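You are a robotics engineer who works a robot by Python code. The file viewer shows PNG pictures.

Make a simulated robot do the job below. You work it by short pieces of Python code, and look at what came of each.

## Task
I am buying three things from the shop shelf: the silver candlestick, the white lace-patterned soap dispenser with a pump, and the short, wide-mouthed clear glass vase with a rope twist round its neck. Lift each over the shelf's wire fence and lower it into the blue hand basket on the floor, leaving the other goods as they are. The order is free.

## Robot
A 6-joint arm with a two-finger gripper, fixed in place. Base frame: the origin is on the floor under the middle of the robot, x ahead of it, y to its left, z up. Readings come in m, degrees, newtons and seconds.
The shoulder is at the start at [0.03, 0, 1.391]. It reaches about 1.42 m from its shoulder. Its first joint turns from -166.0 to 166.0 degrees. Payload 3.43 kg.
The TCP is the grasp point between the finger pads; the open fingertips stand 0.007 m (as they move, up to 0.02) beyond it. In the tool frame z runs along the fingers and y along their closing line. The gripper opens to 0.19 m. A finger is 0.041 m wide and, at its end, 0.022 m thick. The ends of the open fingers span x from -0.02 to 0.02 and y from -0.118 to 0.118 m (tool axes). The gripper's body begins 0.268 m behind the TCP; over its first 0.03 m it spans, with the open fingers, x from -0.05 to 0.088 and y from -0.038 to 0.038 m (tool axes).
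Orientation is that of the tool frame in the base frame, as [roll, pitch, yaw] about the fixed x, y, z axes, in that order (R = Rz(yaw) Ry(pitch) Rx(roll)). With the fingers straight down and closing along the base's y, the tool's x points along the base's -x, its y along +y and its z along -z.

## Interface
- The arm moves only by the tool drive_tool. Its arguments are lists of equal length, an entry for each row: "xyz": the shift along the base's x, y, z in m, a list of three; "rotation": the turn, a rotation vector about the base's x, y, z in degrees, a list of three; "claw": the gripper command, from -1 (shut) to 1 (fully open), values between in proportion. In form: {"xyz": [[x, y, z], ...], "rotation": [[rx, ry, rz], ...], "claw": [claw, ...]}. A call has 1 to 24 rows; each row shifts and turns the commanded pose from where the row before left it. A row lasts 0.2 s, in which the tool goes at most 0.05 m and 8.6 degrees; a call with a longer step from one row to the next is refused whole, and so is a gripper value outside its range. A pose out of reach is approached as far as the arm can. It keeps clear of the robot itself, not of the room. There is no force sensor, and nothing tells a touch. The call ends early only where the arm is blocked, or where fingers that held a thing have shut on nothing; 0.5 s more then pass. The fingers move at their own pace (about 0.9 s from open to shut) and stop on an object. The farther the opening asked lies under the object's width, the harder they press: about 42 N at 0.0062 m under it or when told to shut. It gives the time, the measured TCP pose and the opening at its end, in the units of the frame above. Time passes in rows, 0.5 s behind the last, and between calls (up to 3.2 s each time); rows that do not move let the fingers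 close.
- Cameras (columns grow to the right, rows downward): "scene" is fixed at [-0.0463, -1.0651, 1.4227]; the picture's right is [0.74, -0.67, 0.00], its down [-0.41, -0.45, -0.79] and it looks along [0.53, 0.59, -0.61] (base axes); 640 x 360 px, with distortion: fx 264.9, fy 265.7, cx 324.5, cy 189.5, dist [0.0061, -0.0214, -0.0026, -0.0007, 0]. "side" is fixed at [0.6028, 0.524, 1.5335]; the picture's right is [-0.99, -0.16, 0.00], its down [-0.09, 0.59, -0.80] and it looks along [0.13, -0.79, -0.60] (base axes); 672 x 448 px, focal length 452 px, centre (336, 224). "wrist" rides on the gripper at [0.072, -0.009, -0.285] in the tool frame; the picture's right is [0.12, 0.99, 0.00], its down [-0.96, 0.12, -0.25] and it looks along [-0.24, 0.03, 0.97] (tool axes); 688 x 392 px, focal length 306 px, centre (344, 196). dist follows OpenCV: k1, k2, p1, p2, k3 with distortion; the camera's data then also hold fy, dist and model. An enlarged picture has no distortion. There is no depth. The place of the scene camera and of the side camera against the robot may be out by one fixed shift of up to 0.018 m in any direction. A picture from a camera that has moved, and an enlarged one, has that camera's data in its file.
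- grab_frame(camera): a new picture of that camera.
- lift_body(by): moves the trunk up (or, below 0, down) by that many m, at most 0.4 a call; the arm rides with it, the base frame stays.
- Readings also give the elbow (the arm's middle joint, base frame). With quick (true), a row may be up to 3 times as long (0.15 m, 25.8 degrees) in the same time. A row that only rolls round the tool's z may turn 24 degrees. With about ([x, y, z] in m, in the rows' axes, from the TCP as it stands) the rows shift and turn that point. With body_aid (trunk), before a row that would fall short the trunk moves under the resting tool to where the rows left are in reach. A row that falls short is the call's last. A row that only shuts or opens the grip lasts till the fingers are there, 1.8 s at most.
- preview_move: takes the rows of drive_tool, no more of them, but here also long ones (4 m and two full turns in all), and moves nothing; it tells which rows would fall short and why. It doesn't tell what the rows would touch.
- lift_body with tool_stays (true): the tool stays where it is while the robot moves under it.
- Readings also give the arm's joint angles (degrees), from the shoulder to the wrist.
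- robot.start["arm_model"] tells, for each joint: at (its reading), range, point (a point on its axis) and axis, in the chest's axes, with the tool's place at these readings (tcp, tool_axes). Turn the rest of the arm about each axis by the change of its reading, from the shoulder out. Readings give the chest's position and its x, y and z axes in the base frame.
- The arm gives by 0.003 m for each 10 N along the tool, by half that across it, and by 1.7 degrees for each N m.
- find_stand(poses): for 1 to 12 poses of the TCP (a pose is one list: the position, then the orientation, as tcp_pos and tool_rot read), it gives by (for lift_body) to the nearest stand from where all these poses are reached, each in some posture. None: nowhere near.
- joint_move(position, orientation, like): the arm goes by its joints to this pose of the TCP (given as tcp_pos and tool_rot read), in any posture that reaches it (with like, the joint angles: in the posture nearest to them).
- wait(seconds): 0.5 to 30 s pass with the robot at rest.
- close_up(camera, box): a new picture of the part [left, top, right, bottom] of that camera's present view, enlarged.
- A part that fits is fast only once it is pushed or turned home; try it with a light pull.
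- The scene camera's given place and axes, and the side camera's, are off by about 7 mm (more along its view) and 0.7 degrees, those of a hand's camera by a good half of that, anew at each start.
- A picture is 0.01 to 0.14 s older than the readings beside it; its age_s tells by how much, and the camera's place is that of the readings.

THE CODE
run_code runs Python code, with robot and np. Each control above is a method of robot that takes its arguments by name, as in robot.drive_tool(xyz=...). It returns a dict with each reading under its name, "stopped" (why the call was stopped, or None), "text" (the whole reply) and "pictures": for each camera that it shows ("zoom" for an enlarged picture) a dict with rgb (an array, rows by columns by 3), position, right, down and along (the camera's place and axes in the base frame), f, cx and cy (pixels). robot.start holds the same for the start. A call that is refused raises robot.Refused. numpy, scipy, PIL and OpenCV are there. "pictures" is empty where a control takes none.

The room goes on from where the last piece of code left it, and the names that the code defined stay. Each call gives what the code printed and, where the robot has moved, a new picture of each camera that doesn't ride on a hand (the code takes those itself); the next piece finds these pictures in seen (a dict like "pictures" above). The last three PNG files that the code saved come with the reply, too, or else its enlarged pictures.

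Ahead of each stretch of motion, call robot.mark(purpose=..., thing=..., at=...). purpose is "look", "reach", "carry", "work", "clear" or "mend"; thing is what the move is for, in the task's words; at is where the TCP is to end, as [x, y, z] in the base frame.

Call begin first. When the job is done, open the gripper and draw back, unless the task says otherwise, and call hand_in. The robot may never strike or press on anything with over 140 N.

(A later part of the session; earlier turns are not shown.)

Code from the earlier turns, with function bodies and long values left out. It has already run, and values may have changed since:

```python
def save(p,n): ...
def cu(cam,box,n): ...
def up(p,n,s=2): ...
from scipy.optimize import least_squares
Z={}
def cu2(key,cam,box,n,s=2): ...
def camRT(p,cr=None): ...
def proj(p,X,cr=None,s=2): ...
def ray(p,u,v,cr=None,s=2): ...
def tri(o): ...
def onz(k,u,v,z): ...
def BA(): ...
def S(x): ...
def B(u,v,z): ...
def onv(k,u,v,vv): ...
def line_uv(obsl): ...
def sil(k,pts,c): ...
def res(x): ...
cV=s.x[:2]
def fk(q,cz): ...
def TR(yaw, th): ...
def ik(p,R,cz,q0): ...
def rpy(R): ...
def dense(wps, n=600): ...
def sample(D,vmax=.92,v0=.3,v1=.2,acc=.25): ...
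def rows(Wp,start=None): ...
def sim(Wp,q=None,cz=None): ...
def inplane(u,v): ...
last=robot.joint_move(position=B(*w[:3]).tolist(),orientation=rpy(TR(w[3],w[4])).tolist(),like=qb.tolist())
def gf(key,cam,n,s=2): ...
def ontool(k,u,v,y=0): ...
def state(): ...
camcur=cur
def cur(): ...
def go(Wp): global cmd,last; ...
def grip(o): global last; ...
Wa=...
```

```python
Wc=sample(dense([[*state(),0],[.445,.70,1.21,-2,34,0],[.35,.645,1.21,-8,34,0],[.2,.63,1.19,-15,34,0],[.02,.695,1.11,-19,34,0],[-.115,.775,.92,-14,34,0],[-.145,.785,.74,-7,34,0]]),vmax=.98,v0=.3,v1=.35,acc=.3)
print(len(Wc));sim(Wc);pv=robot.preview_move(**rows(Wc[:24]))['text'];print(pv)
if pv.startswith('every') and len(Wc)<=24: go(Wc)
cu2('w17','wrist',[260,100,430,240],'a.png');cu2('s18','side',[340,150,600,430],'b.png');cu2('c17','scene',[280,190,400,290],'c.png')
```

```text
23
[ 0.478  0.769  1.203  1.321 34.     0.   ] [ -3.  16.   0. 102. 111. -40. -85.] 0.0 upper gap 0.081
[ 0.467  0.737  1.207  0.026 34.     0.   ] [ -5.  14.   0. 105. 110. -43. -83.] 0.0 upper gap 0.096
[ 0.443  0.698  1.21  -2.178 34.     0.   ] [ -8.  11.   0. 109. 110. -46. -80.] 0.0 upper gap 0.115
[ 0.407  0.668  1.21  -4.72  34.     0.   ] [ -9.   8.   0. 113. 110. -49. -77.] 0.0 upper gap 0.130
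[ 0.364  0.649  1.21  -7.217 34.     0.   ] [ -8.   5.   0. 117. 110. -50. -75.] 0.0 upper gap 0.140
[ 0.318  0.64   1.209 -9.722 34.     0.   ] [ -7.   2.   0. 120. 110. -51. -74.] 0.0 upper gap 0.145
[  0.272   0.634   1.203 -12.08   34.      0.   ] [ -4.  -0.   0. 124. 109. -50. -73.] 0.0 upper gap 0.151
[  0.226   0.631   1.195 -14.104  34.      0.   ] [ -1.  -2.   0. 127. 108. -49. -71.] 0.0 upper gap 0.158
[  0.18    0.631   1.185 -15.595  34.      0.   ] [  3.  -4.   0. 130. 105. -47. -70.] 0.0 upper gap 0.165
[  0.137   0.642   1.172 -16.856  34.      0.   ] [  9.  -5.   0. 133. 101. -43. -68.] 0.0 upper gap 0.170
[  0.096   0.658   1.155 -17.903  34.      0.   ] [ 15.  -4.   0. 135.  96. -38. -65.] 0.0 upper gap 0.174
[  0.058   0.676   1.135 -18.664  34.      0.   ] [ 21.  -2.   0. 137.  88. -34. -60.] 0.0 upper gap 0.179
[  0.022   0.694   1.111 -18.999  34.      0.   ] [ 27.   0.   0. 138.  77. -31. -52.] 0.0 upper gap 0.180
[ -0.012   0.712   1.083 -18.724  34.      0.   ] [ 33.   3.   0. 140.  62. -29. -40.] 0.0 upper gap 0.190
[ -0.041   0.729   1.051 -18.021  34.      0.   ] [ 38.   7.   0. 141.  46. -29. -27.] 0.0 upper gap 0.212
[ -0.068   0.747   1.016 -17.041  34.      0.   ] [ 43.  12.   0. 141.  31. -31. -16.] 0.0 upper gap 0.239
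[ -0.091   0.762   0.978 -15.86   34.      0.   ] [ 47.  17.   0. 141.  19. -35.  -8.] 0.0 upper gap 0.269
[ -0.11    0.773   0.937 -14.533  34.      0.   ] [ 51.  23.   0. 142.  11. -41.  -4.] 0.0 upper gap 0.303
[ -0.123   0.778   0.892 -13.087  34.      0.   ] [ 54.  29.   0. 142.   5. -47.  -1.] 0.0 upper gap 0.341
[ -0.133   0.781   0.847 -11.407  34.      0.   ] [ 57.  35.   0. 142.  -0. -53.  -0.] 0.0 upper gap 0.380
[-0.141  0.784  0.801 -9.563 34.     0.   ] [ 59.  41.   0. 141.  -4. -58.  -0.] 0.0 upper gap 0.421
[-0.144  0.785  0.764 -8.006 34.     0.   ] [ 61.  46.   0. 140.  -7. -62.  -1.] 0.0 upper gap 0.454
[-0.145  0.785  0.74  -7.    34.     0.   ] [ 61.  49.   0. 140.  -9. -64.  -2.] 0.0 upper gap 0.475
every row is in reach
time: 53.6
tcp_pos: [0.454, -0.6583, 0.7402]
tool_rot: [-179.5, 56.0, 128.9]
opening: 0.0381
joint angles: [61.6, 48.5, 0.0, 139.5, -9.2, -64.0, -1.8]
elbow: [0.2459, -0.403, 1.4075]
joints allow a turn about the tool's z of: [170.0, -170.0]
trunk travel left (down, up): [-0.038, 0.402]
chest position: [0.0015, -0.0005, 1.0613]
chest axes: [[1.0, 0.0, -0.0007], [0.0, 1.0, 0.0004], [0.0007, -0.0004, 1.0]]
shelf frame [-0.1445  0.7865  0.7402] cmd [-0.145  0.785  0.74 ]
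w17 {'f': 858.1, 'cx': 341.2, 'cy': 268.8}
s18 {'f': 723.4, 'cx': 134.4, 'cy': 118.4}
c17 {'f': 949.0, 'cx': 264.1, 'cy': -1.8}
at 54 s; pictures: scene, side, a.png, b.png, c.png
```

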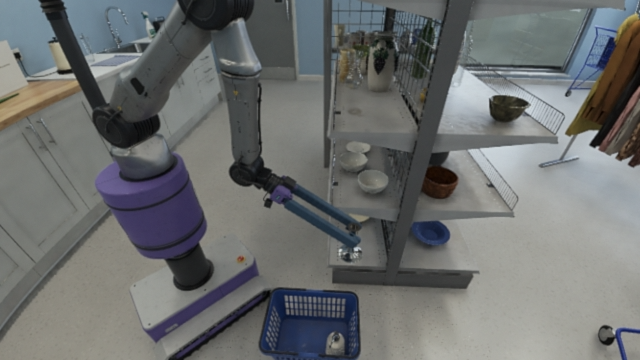

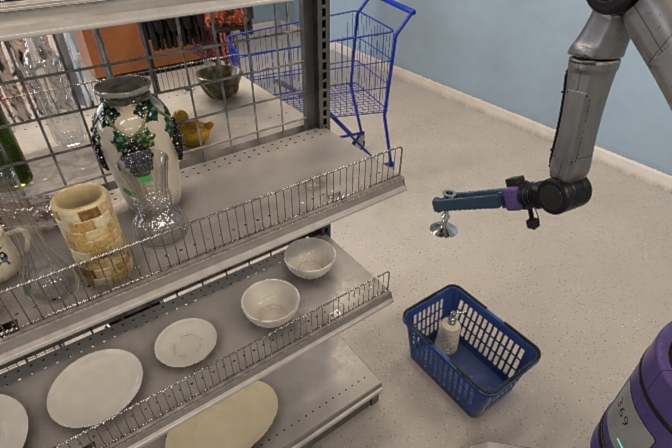

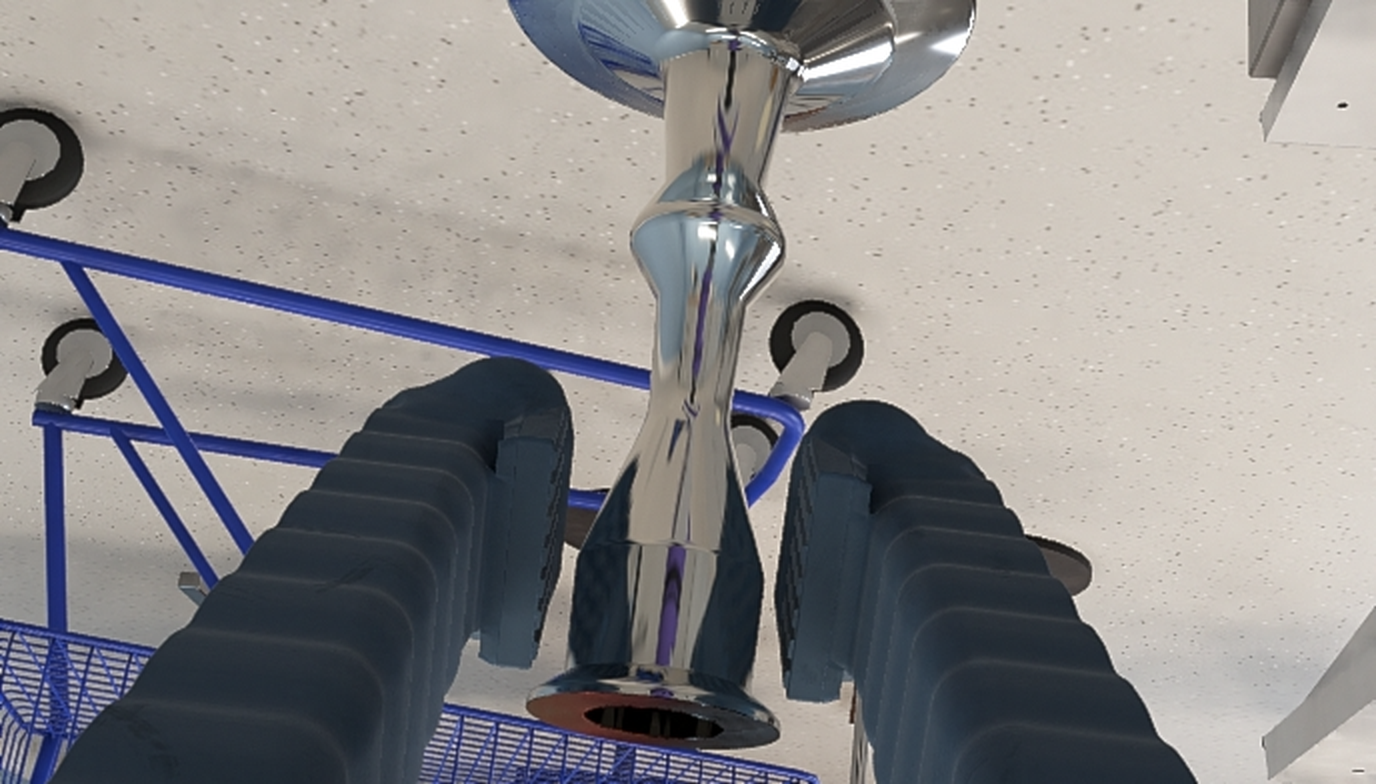

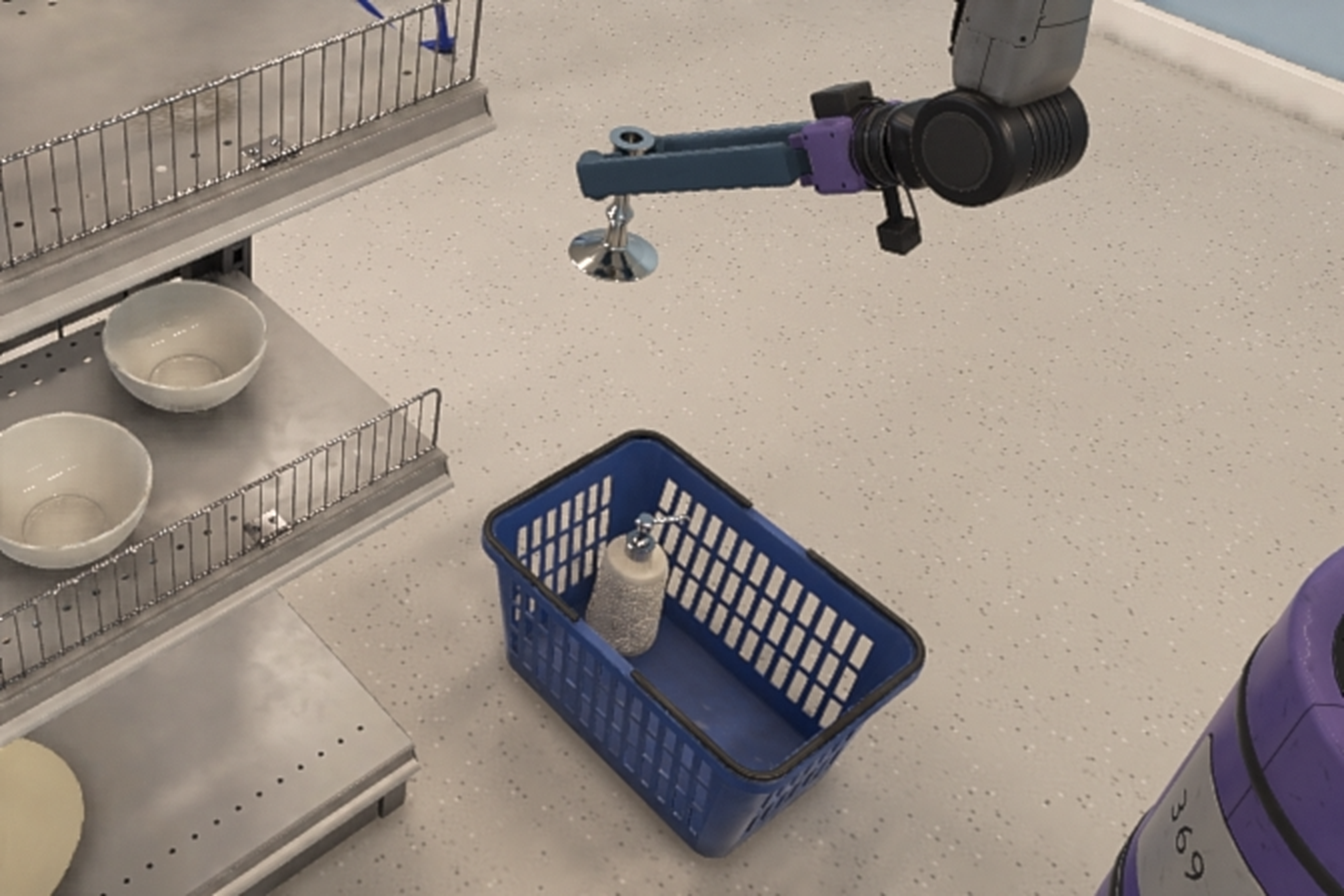

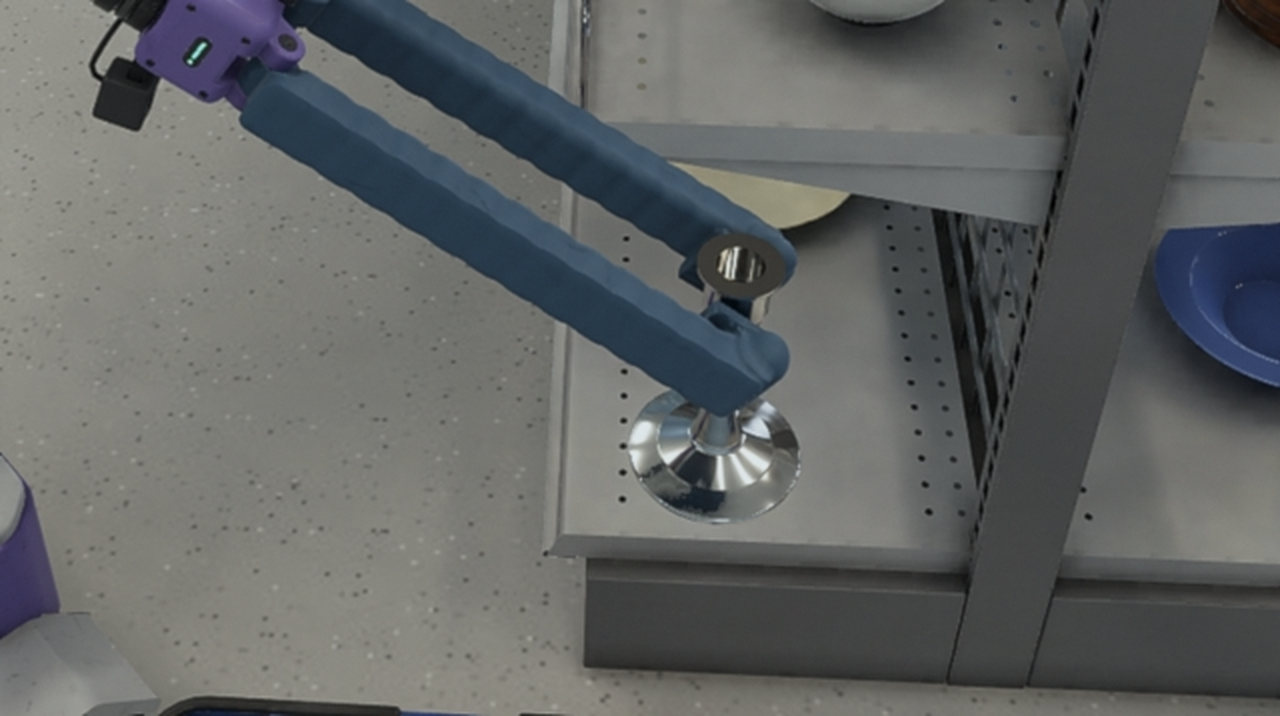

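```python
print('top',S(tri([('s18',632,137),('c17',741,264)])),'base',S(tri([('s18',613,254),('c17',714,453)])))
p,R=camcur()
for nm,o in{'outer low corner -y':[('c17',722,414),('w17',400,392)]}.items():
    X_=tri(o);print(nm,((X_-p)@R),[np.round(proj(Z[k],X_)-[u,v],1) for k,u,v in o])
def ontx(k,u,v,x):
    t,d=ray(Z[k],u,v);t=(t-p)@R;d=d@R;return (t+d*(x-t[0])/d[0]).round(4)
for x in(.013,.015,.017): print(x,[ontx('w17',u,v,x) for u,v in[(395,400),(350,435),(260,530),(100,690),(970,455),(1085,590)]])
print('cam',[ontool('c17',u,v,-.02) for u,v in[(93,118),(137,131)]],[ontool('s18',u,v,.002) for u,v in[(905,255),(922,245)]])
```

```text
top [-0.1457  0.7838  0.7743] base [-0.1458  0.7792  0.6355]
outer low corner -y [ 0.017  -0.0518  0.0068] [array([-1.1,  2.1]), array([4.2, 5. ])]
0.013 [array([ 0.013 , -0.0559,  0.0237]), array([ 0.013 , -0.0575, -0.0101]), array([ 0.013 , -0.0569, -0.0721]), array([ 0.013 , -0.057 , -0.1324]), array([0.013 , 0.0516, 0.0377]), array([ 0.013 ,  0.0535, -0.0531])]
0.015 [array([ 0.015 , -0.0543,  0.0135]), array([ 0.015 , -0.0559, -0.0192]), array([ 0.015 , -0.0553, -0.0791]), array([ 0.015 , -0.0554, -0.1375]), array([0.015 , 0.0496, 0.027 ]), array([ 0.015 ,  0.0514, -0.0608])]
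0.017 [array([ 0.017 , -0.0528,  0.0033]), array([ 0.017 , -0.0543, -0.0283]), array([ 0.017 , -0.0537, -0.0862]), array([ 0.017 , -0.0538, -0.1425]), array([0.017 , 0.0476, 0.0163]), array([ 0.017 ,  0.0493, -0.0684])]
cam [array([ 0.089, -0.02 , -0.307]), array([ 0.082, -0.02 , -0.287])] [array([ 0.085,  0.002, -0.315]), array([ 0.076,  0.002, -0.333])]
at 54 s; pictures: none, as the robot has not moved
```

```python
Wc=sample(dense([[*state(),0],[-.147,.77,.55,0,34,0],[-.148,.756,.38,3,34,0],[-.148,.753,.19,3,34,0]]),vmax=.95,v0=.35,v1=.15,acc=.15)
sim(Wc[-2:]);pv=robot.preview_move(**rows(np.vstack([Wc,[-.148,.753,.112,3,34,0]])))['text'];print(len(Wc),pv)
if pv.startswith('every'): go(Wc)
print(S(camcur()[0]))
gf('w18','wrist','a.png');cu2('s19','side',[380,270,560,410],'b.png');cu2('c18','scene',[240,270,380,360],'c.png')
```

```text
[-0.148  0.753  0.2    3.    34.     0.   ] [ 71. 107.   0.  92. -25. -73. -10.] 0.0 upper gap 0.976
[-0.148  0.753  0.19   3.    34.     0.   ] [ 71. 108.   0.  91. -25. -73.  -9.] 0.0 upper gap 0.985
16 every row is in reach
time: 58.0
tcp_pos: [0.4289, -0.6392, 0.1905]
tool_rot: [-179.8, 56.2, 138.6]
opening: 0.0381
joint angles: [71.0, 108.0, 0.0, 90.7, -25.2, -72.9, -9.6]
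elbow: [0.2008, -0.4994, 0.8436]
joints allow a turn about the tool's z of: [180.0, -160.0]
trunk travel left (down, up): [-0.038, 0.402]
chest position: [0.0013, -0.0004, 1.0613]
chest axes: [[1.0, 0.0, -0.0005], [0.0, 1.0, 0.0003], [0.0005, -0.0003, 1.0]]
shelf frame [-0.1487  0.7553  0.1905] cmd [-0.148  0.753  0.19 ]
[-0.1475  0.7544  0.1919]
s19 {'f': 1446.8, 'cx': -92.8, 'cy': -147.2}
c18 {'f': 1045.1, 'cx': 377.2, 'cy': -317.3}
at 58 s; pictures: scene, side, a.png, b.png, c.png
```

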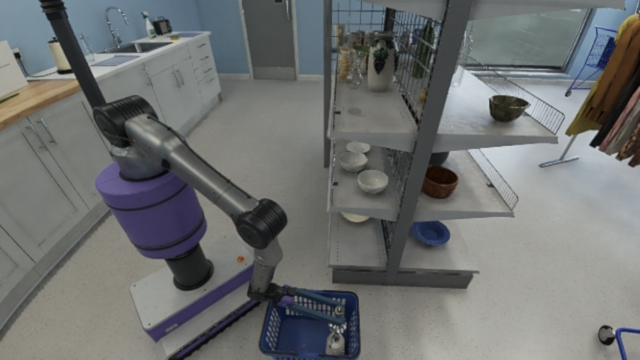

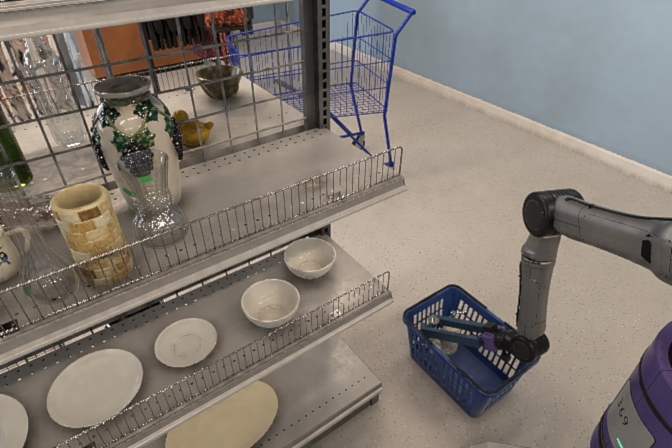

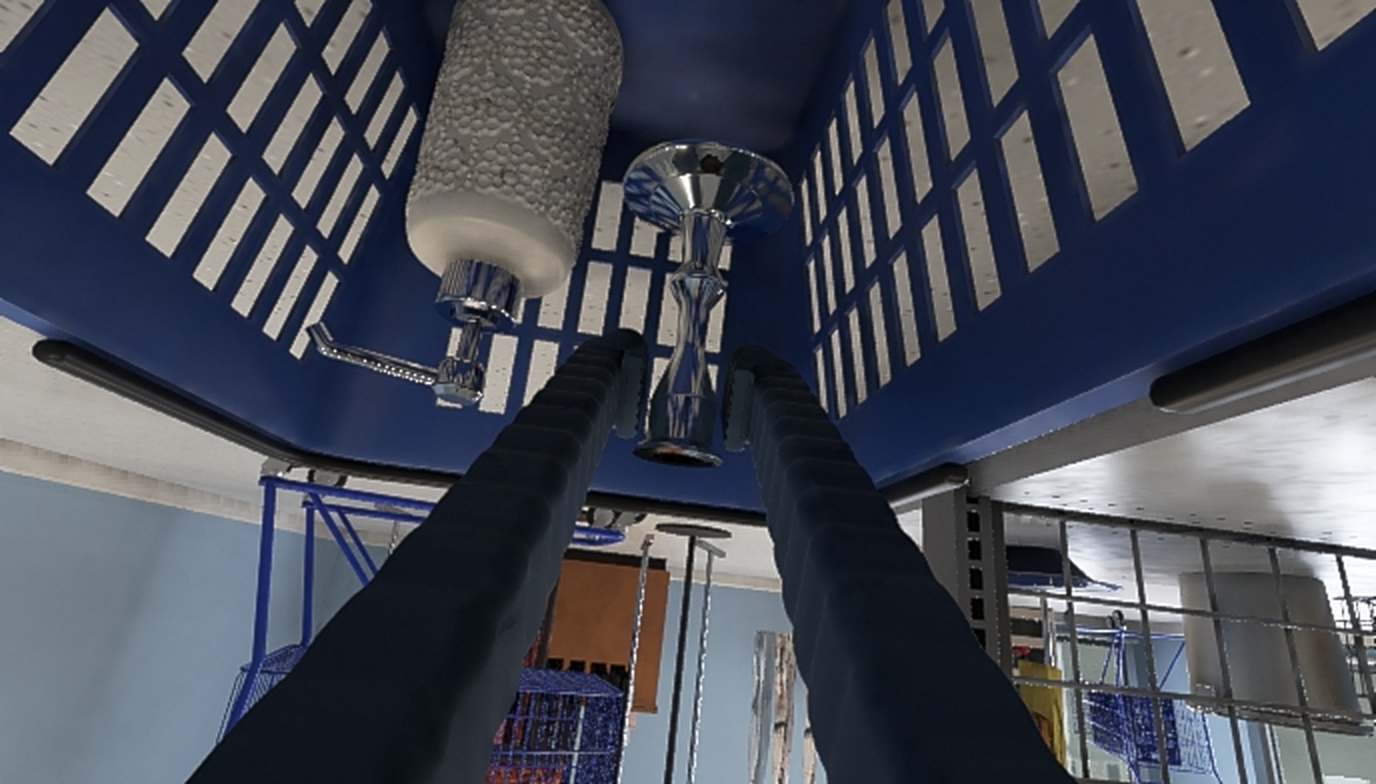

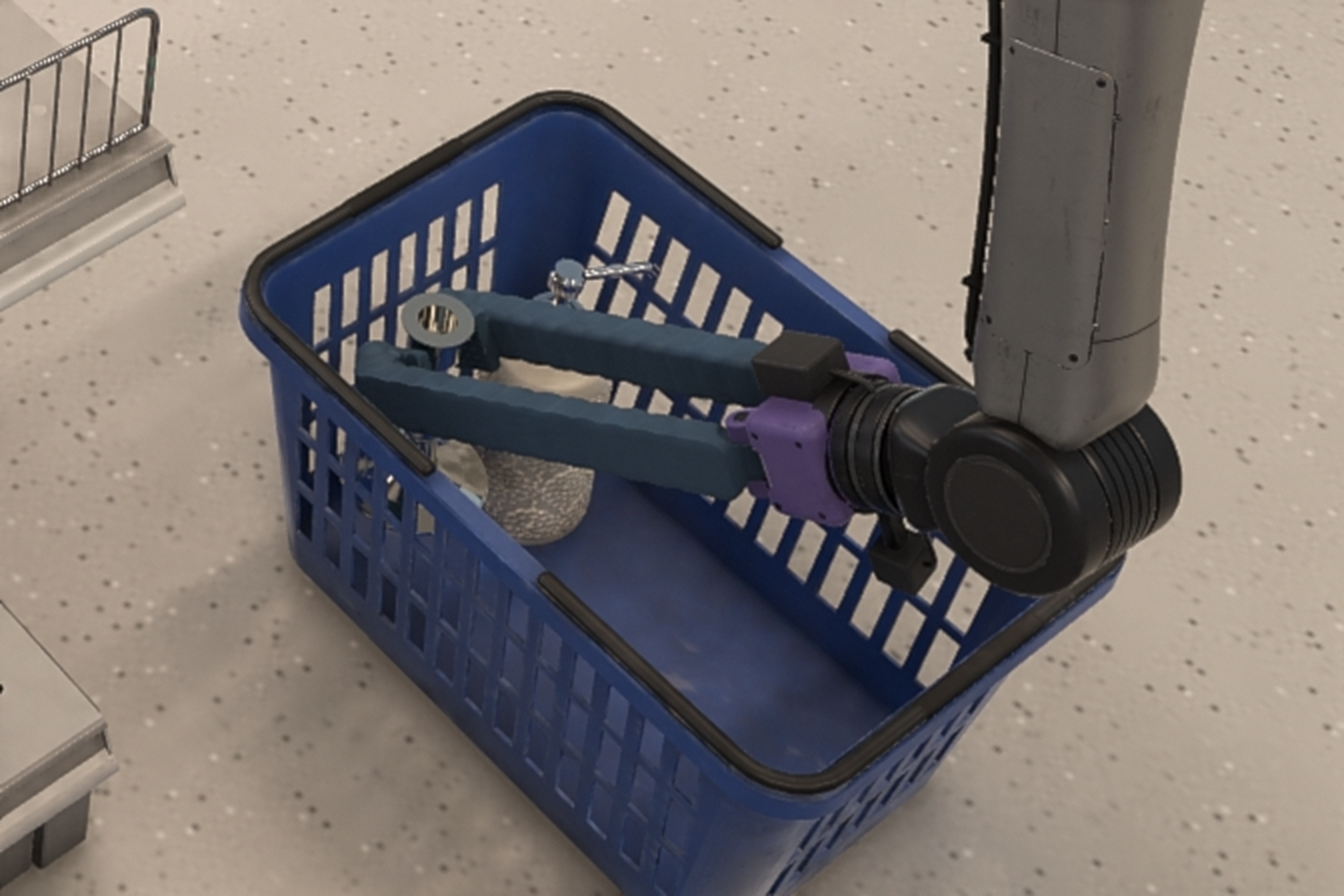

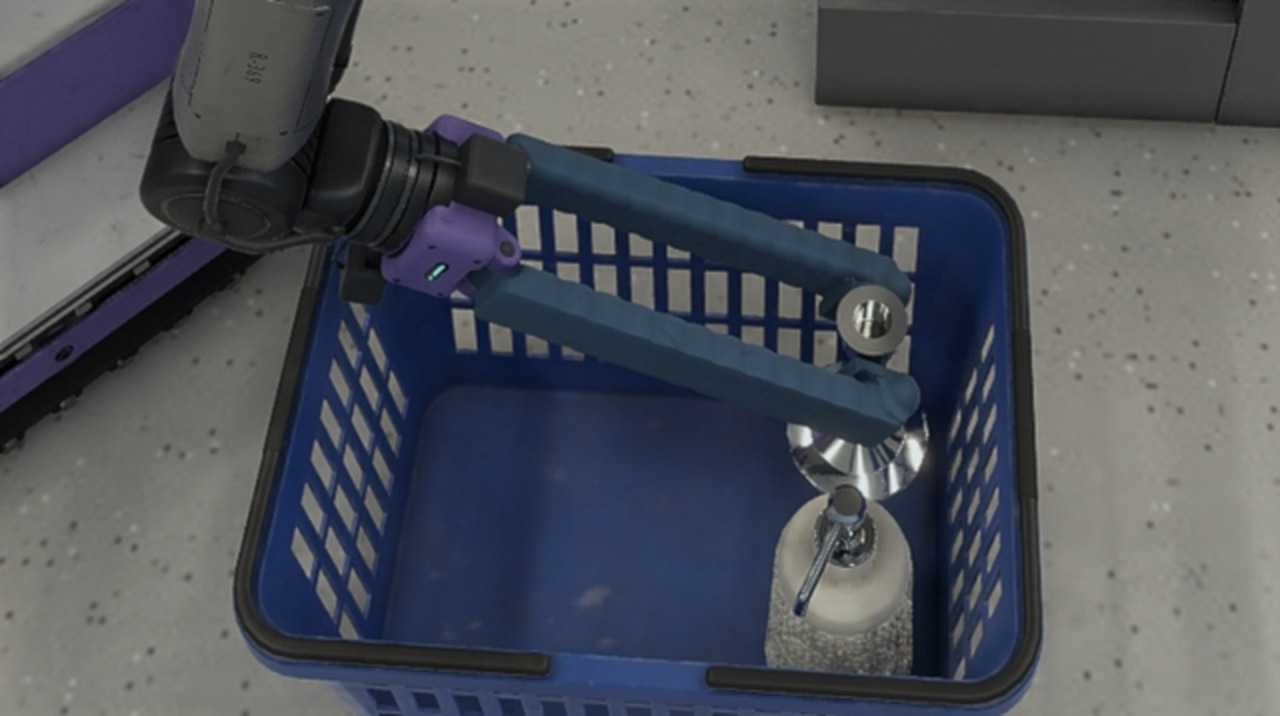

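```python
for nm,o in{'base':[('w18',708,190),('c18',858,433)],'top':[('w18',677,457),('c18',871,320),('s19',438,320)],'pump':[('w18',456,400),('c18',846,500),('s19',567,270)],'h2':[('w18',965,476),('c18',743,164),('s19',431,469)],'h1':[('w18',1153,395),('c18',613,155),('s19',543,579)]}.items():
    X_=tri(o);print(nm,S(X_),[np.round(proj(Z[k],X_)-[u,v],1) for k,u,v in o])
print('cam rear',S(onz('c18',339,295,.293)),'rim',S(onz('c18',322,295,.235)))
print(sil('w18',[(622,60),(603,150),(578,255),(406,215)],(-.2475,.7378)))
print([S(onz('w18',u,v,.005)) for u,v in[(820,65),(845,10),(650,133)]])
```

```text
base [-0.151   0.7452  0.0835] [array([0.4, 0.3]), array([-0.1,  0.5])]
top [-0.1503  0.7498  0.224 ] [array([ 2.7, -2.1]), array([ 0.7, -0.5]), array([ 1.9, -2. ])]
pump [-0.248   0.7371  0.2147] [array([ 2.1, -2.7]), array([ 0.9, -1.6]), array([ 2.2, -1.7])]
h2 [-0.0609  0.6697  0.2367] [array([ 0.7, -2.4]), array([ 1.1, -1.3]), array([ 1.7, -0.7])]
h1 [-0.0606  0.5886  0.2344] [array([24. , -5.2]), array([1.1, 3.5]), array([-1.1, -5.9])]
cam rear [-0.1868  0.4496  0.293 ] rim [-0.1571  0.4257  0.235 ]
[(-0.0414, -0.9691), (-0.0401, -0.9077), (-0.0375, -0.8446), (0.0393, -0.8386)]
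[array([-0.0996,  0.7273,  0.005 ]), array([-0.0982,  0.694 ,  0.005 ]), array([-0.1879,  0.8002,  0.005 ])]
at 58 s; pictures: none, as the robot has not moved
```

```python
Wc=np.array([[-.147,.754,z,3,34,0] for z in(.178,.160,.143,.130,.121,.116,.1135,.1125)])
go(Wc)
robot.mark(purpose='clear',thing='silver candlestick',at=B(-.15,.71,.26).round(3).tolist())
grip(.049)
gf('w19','wrist','a.png');cu2('s19','side',[380,270,560,410],'b.png');cu2('c18','scene',[240,270,380,360],'c.png')
```

```text
time: 59.9
tcp_pos: [0.4308, -0.6383, 0.1124]
tool_rot: [-179.8, 56.2, 138.6]
opening: 0.0381
joint angles: [70.7, 115.9, 0.0, 78.1, -25.7, -68.6, -7.3]
elbow: [0.1932, -0.4684, 0.7691]
joints allow a turn about the tool's z of: [180.0, -160.0]
trunk travel left (down, up): [-0.038, 0.402]
chest position: [0.0013, -0.0004, 1.0613]
chest axes: [[1.0, 0.0, -0.0005], [0.0, 1.0, 0.0003], [0.0005, -0.0003, 1.0]]
shelf frame [-0.1467  0.756   0.1124] cmd [-0.147   0.754   0.1125]
opening 0.0484 None [-0.1469  0.7555  0.1127]
s19 {'f': 1446.8, 'cx': -92.8, 'cy': -147.2}
c18 {'f': 1045.1, 'cx': 377.2, 'cy': -317.3}
at 61 s; pictures: scene, side, a.png, b.png, c.png
```

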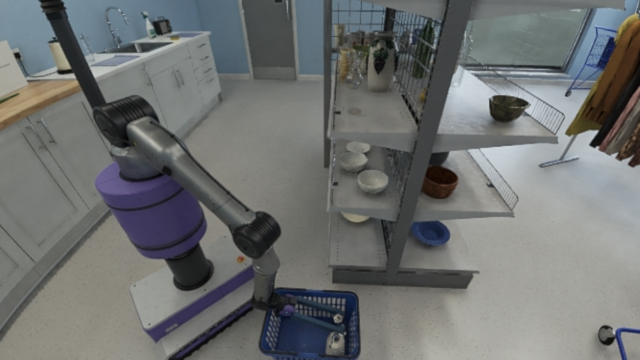

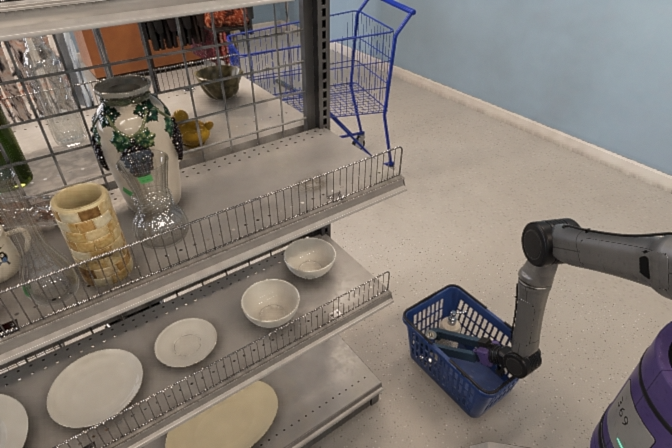

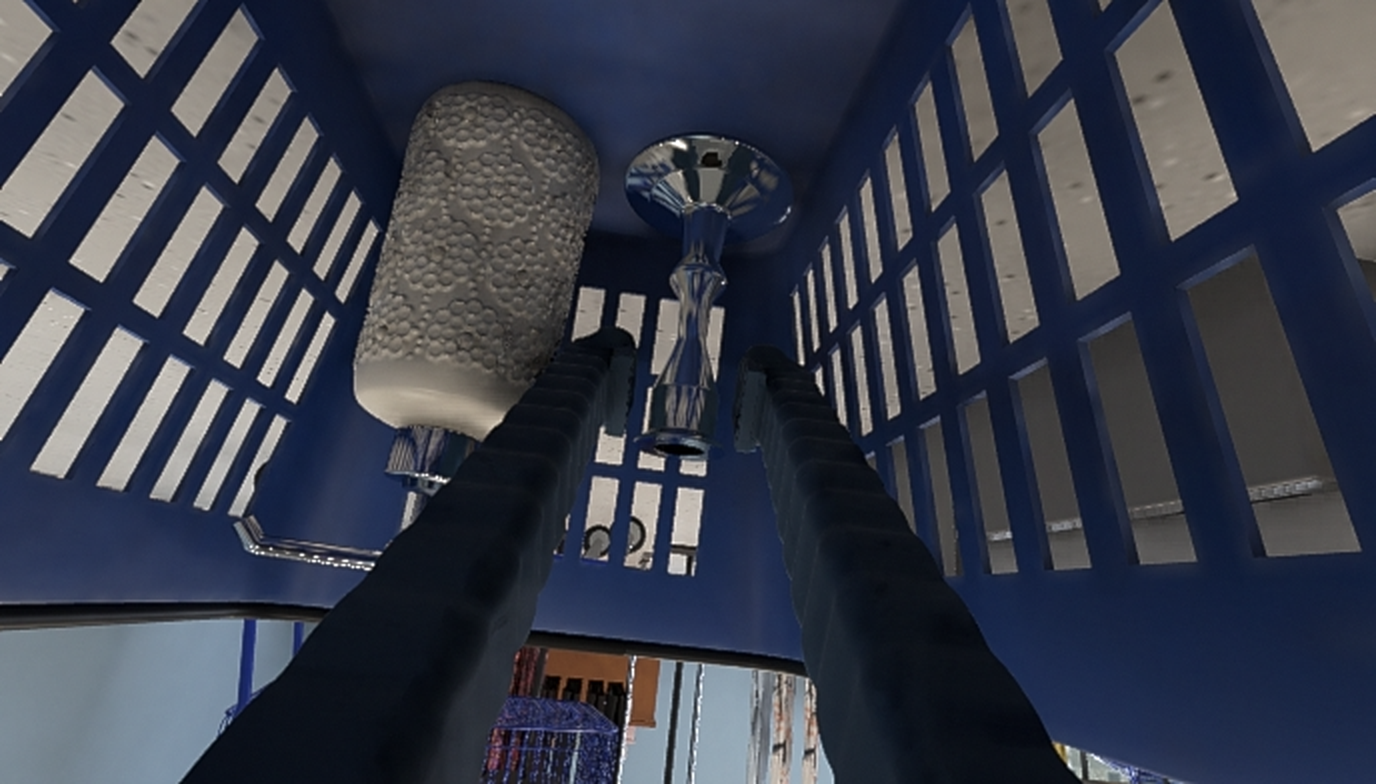

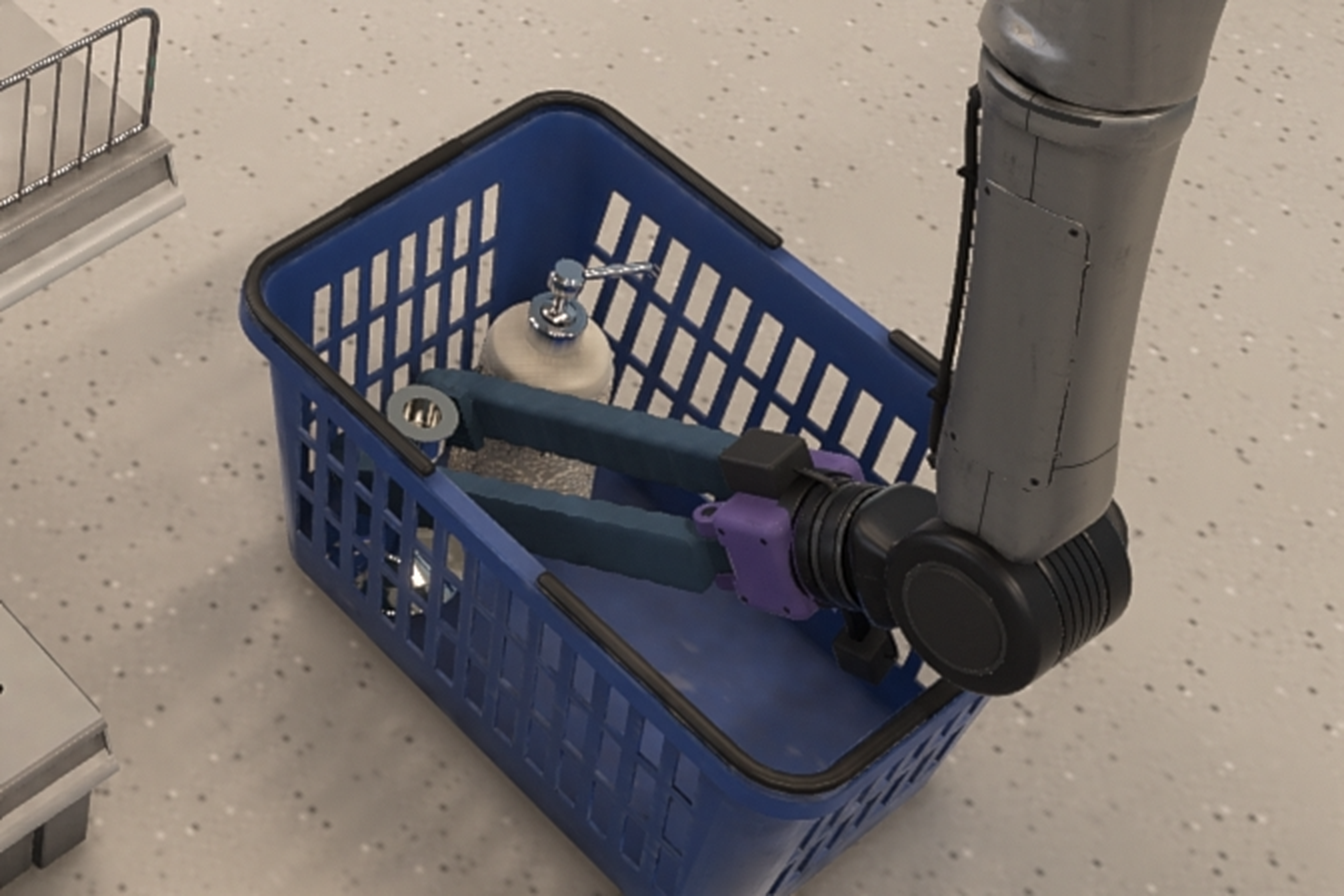

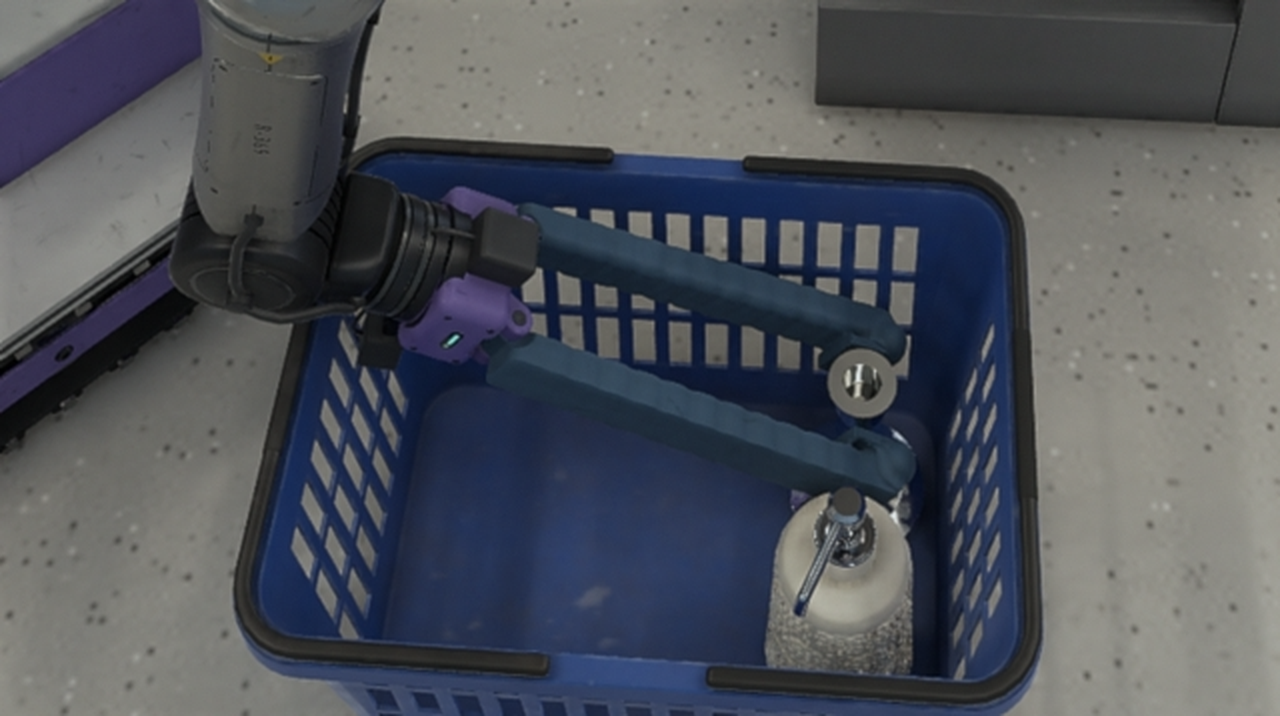

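```python
W1=sample(dense([[*state(),.049],[-.1475,.754,.19,3,34,.049],[-.15,.753,.28,1,35,.052],[-.155,.745,.5,-10,40,.068],[-.15,.74,.8,-21,44,.08]]),vmax=.97,v0=.2,v1=.5,acc=.13)
pv=robot.preview_move(**rows(W1))['text'];print(len(W1),pv)
if pv.startswith('every'): go(W1)
cu2('s20','side',[30,130,230,290],'a.png');cu2('c19','scene',[305,35,412,95],'b.png');cu2('c20','scene',[240,270,380,360],'c.png')
```

```text
18 every row is in reach
time: 65.3
tcp_pos: [0.4179, -0.6296, 0.7999]
tool_rot: [-179.7, 45.9, 114.7]
opening: 0.0796
joint angles: [53.4, 33.7, 0.0, 140.0, 13.9, -39.9, -2.4]
elbow: [0.2431, -0.2849, 1.514]
joints allow a turn about the tool's z of: [170.0, -170.0]
trunk travel left (down, up): [-0.038, 0.402]
chest position: [0.0012, -0.0002, 1.0613]
chest axes: [[1.0, 0.0, -0.0005], [0.0, 1.0, 0.0001], [0.0005, -0.0001, 1.0]]
shelf frame [-0.1497  0.7407  0.7999] cmd [-0.15  0.74  0.8 ]
s20 {'f': 1265.9, 'cx': 912.8, 'cy': 263.2}
c19 {'f': 1585.4, 'cx': 116.3, 'cy': 919.4}
c20 {'f': 1045.1, 'cx': 377.2, 'cy': -317.3}
at 65 s; pictures: scene, side, a.png, b.png, c.png
```

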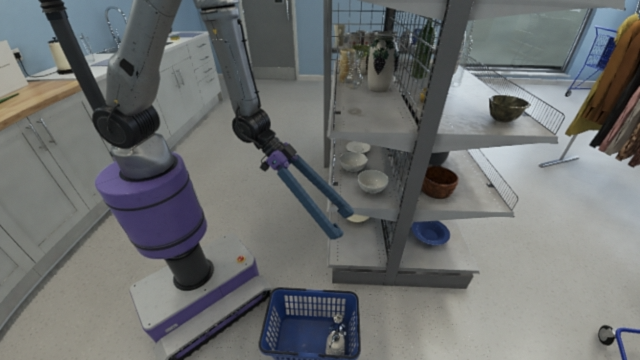

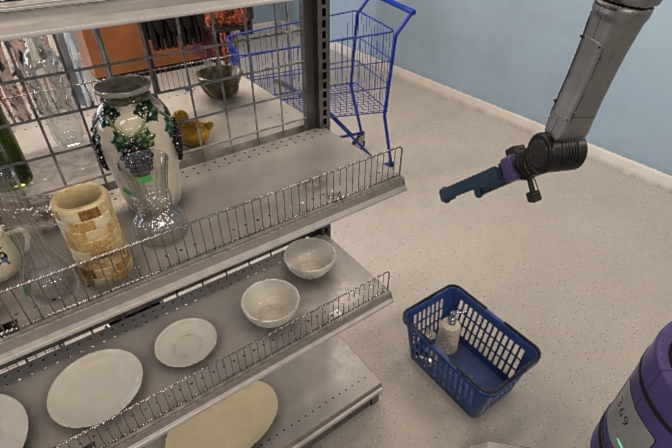

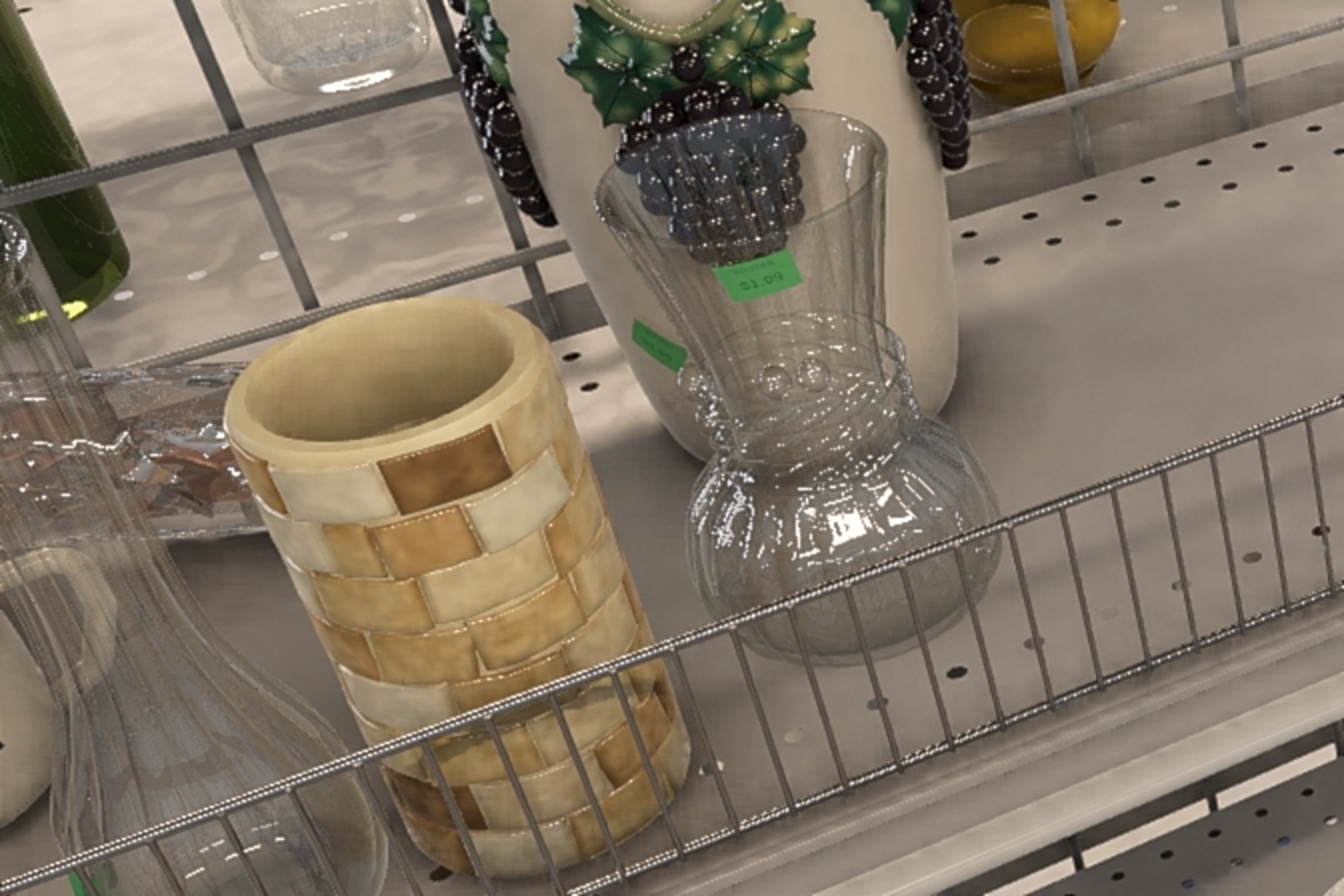

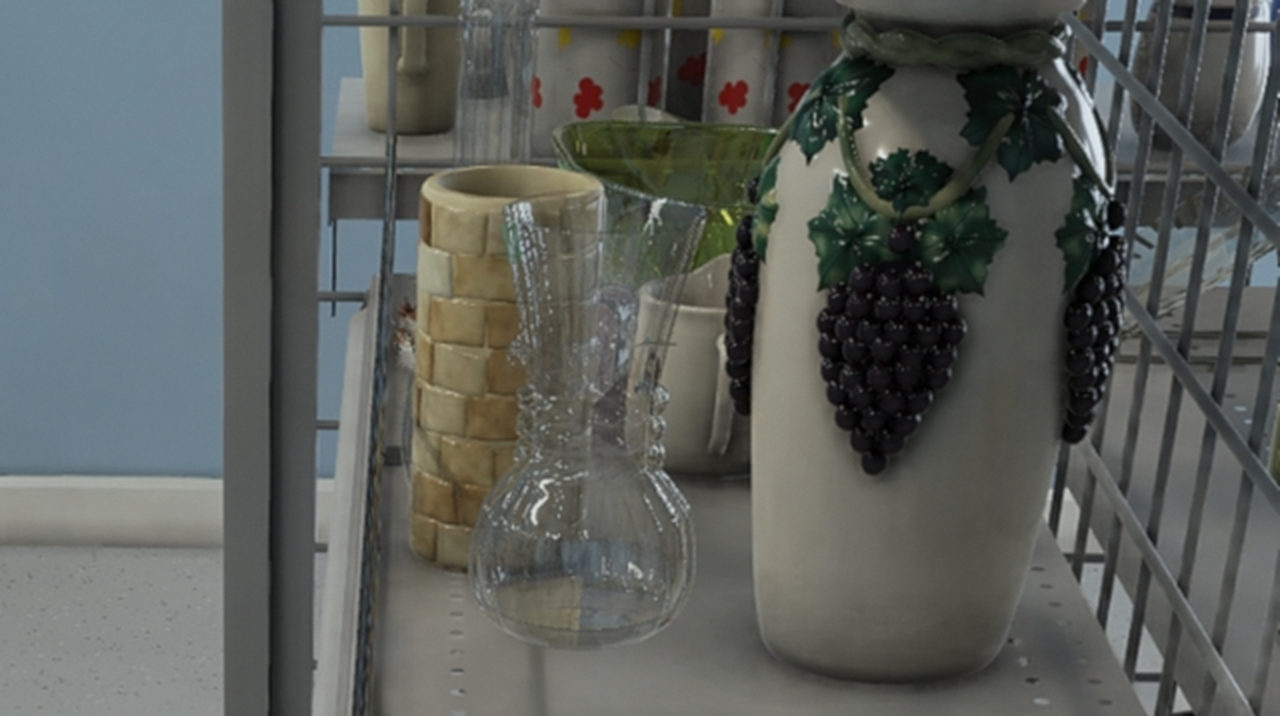

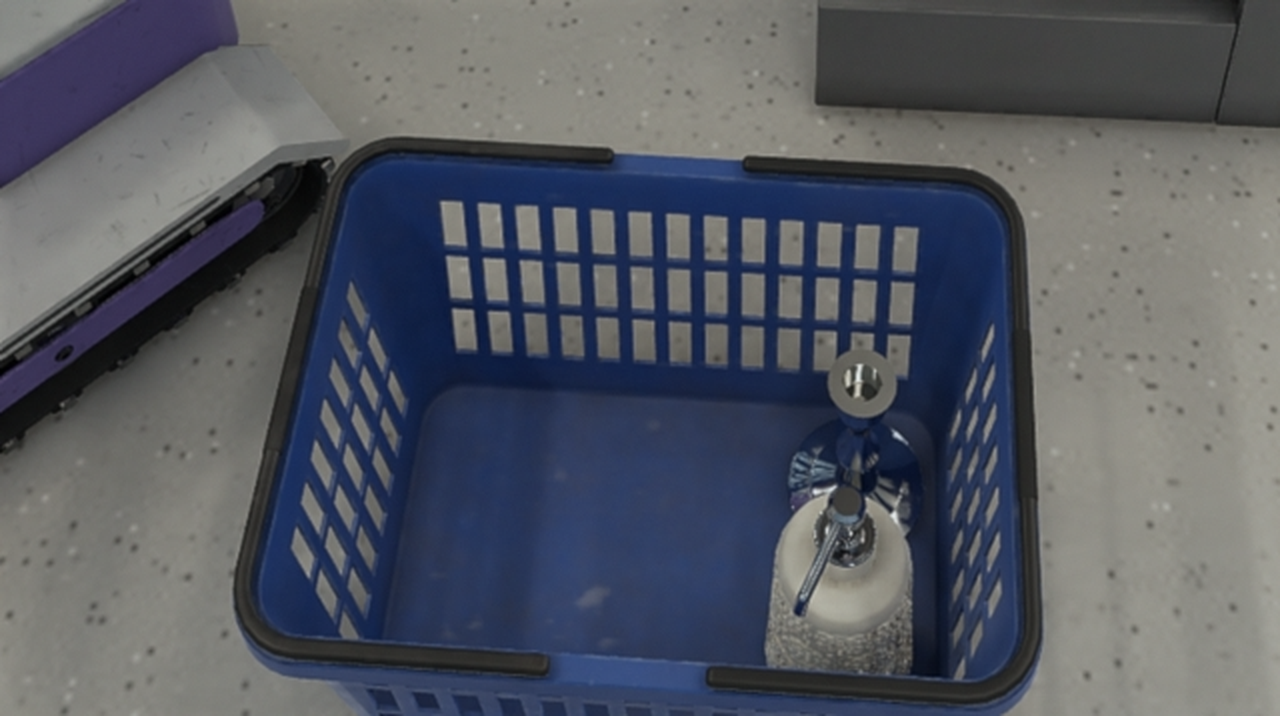

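```python
def fitaxis(pairs,c0):
    def res(c): return [sum(a[0] for a in sil_(k,pp,c)) for k,pp in pairs]
    s=least_squares(res,c0);print(s.x,s.fun);[print('  ',k,sil(k,pp,s.x)) for k,pp in pairs];return s.x
def sil_(k,pts,c):
    out=[]
    for u,v in pts:
        t,d=ray(Z[k],u,v);C=B(c[0],c[1],0);n=np.array([d[1],-d[0]]);n/=np.linalg.norm(n);out.append(((t-C)[:2]@n,))
    return out
cV=fitaxis([('s20',[(595,205),(888,155)]),('s20',[(685,545),(1001,525)]),('s20',[(655,300),(885,245)]),('s20',[(700,370),(885,312)]),('c19',[(503,210),(707,212)]),('c19',[(469,555),(696,555)]),('c19',[(517,395),(670,397)]),('c19',[(515,450),(665,452)]),('c19',[(521,310),(681,310)]),('c19',[(527,375),(663,375)]),('w8',[(854,290),(1057,250)]),('w9',[(825,222),(972,200)])],cV)
cT=fitaxis([('s20',[(222,425),(556,355)]),('s20',[(300,595),(608,520)]),('c19',[(419,190),(606,190)]),('w9',[(1028,385),(1184,358)]),('w9',[(995,215),(1135,195)]),('w7',[(1005,485),(1165,478)])],(.79,.7606))
cB=fitaxis([('c19',[(752,480),(1055,500)]),('s20',[(545,195),(945,160)]),('w15',[(826,270),(989,260)])],(.652,.9286))
print('grapes',sil('c19',[(724,330),(730,260),(730,390)],cB))
print('bead',S(tri([('s20',693,380),('w8',1045,402),('w15',1110,238)]))-[*cV,.979])
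def fingers(o):
    P=[]
    for sg in(-1,1):
        for z in np.arange(-.25,.016,.004):
            f=min(1,(z+.26)/.26);out=.05+(o/2+.032-.05)*f;inn=out-(.032 if z>-.028 else .022)
            if z>.008: out-=.006;inn+=.003
            hw=.02 if z>0 else .016
            for y in np.linspace(inn,out,4):
                for x in np.linspace(-hw,hw,9):P.append([x,sg*y,z])
    return np.array(P)
def clear(P,c,prof):
    prof=np.array(prof);r=np.hypot(P[:,0]-c[0],P[:,1]-c[1]);h=P[:,2]-.979
    d=r-np.interp(h,prof[:,0],prof[:,1]);dz=h-prof[-1,0]
    return np.where(dz>0,np.hypot(np.maximum(d,0),dz),d).min()
pV=[(0,.035),(.03,.05),(.05,.046),(.07,.033),(.097,.033),(.103,.029),(.125,.032),(.168,.043)]
pB=[(0,.055),(.06,.066),(.085,.068),(.1,.078),(.13,.083),(.17,.08),(.255,.05)];pT=[(0,.042),(.157,.042)]
for h in(.10,.11):
 for yaw in(0,10,20,25,30,35,40):
  for o in(.078,):
    R=TR(yaw,47);F=fingers(o);m=[]
    for b in np.arange(0,.12,.01):
        P=S(B(*cV,.979+h)-b*R[:,2]+F@R.T);m.append([clear(P,cV,pV),clear(P,cT,pT),clear(P,cB,pB)])
    print(h,yaw,o,np.min(m,0))
```

```text
[0.6781 0.7966] [ 0.0001  0.0002  0.0003  0.0014  0.0004 -0.0011  0.0003  0.0002  0.0022
  0.0005 -0.0028 -0.0003]
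   s20 [(-0.042, 0.1689), (0.0421, 0.1658)]
   s20 [(-0.0486, 0.0435), (0.0489, 0.0198)]
   s20 [(-0.0344, 0.1331), (0.0347, 0.1349)]
   s20 [(-0.0282, 0.1051), (0.0297, 0.111)]
   c19 [(-0.0418, 0.1683), (0.0422, 0.1688)]
   c19 [(-0.0503, 0.0303), (0.0492, 0.0327)]
   c19 [(-0.0324, 0.0966), (0.0327, 0.0971)]
   c19 [(-0.0322, 0.0743), (0.0323, 0.0748)]
   c19 [(-0.0324, 0.1301), (0.0346, 0.1313)]
   c19 [(-0.0286, 0.1046), (0.0291, 0.1057)]
   w8 [(0.0483, 0.0313), (-0.0511, 0.0309)]
   w9 [(0.0486, 0.0346), (-0.049, 0.0377)]
[0.7899 0.7598] [ 0.002  -0.      0.003  -0.0007 -0.0022 -0.0007]
   s20 [(-0.0405, 0.1587), (0.0426, 0.1507)]
   s20 [(-0.0407, 0.1), (0.0407, 0.0921)]
   c19 [(-0.0399, 0.1551), (0.0429, 0.1559)]
   w9 [(0.0396, 0.1501), (-0.0403, 0.1517)]
   w9 [(0.0404, 0.0037), (-0.0426, 0.0265)]
   w7 [(0.0415, 0.1478), (-0.0423, 0.1523)]
[0.6531 0.9285] [ 0.0008  0.0012 -0.0015]
   c19 [(-0.0633, 0.0679), (0.0641, 0.0658)]
   s20 [(-0.0656, 0.1087), (0.0668, 0.0912)]
   w15 [(0.0605, 0.0443), (-0.062, 0.0469)]
grapes [(-0.0804, 0.127), (-0.0804, 0.1537), (-0.0758, 0.1037)]
bead [ 0.031  -0.0129  0.1043]
0.1 0 0.078 [ 0.0039 -0.0012  0.0305]
0.1 10 0.078 [0.0039 0.0035 0.0228]
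0.1 20 0.078 [0.0039 0.0047 0.0127]
0.1 25 0.078 [0.0039 0.0039 0.0073]
0.1 30 0.078 [0.0039 0.0026 0.0022]
0.1 35 0.078 [ 0.0039  0.0024 -0.0024]
0.1 40 0.078 [ 0.0039  0.0037 -0.0064]
0.11 0 0.078 [ 0.0014 -0.0012  0.0288]
0.11 10 0.078 [0.0014 0.0035 0.0212]
0.11 20 0.078 [0.0014 0.0047 0.0111]
0.11 25 0.078 [0.0014 0.0039 0.0056]
0.11 30 0.078 [0.0014 0.0026 0.0006]
0.11 35 0.078 [ 0.0014  0.0024 -0.004 ]
0.11 40 0.078 [ 0.0014  0.0037 -0.008 ]
at 65 s; pictures: none, as the robot has not moved
```

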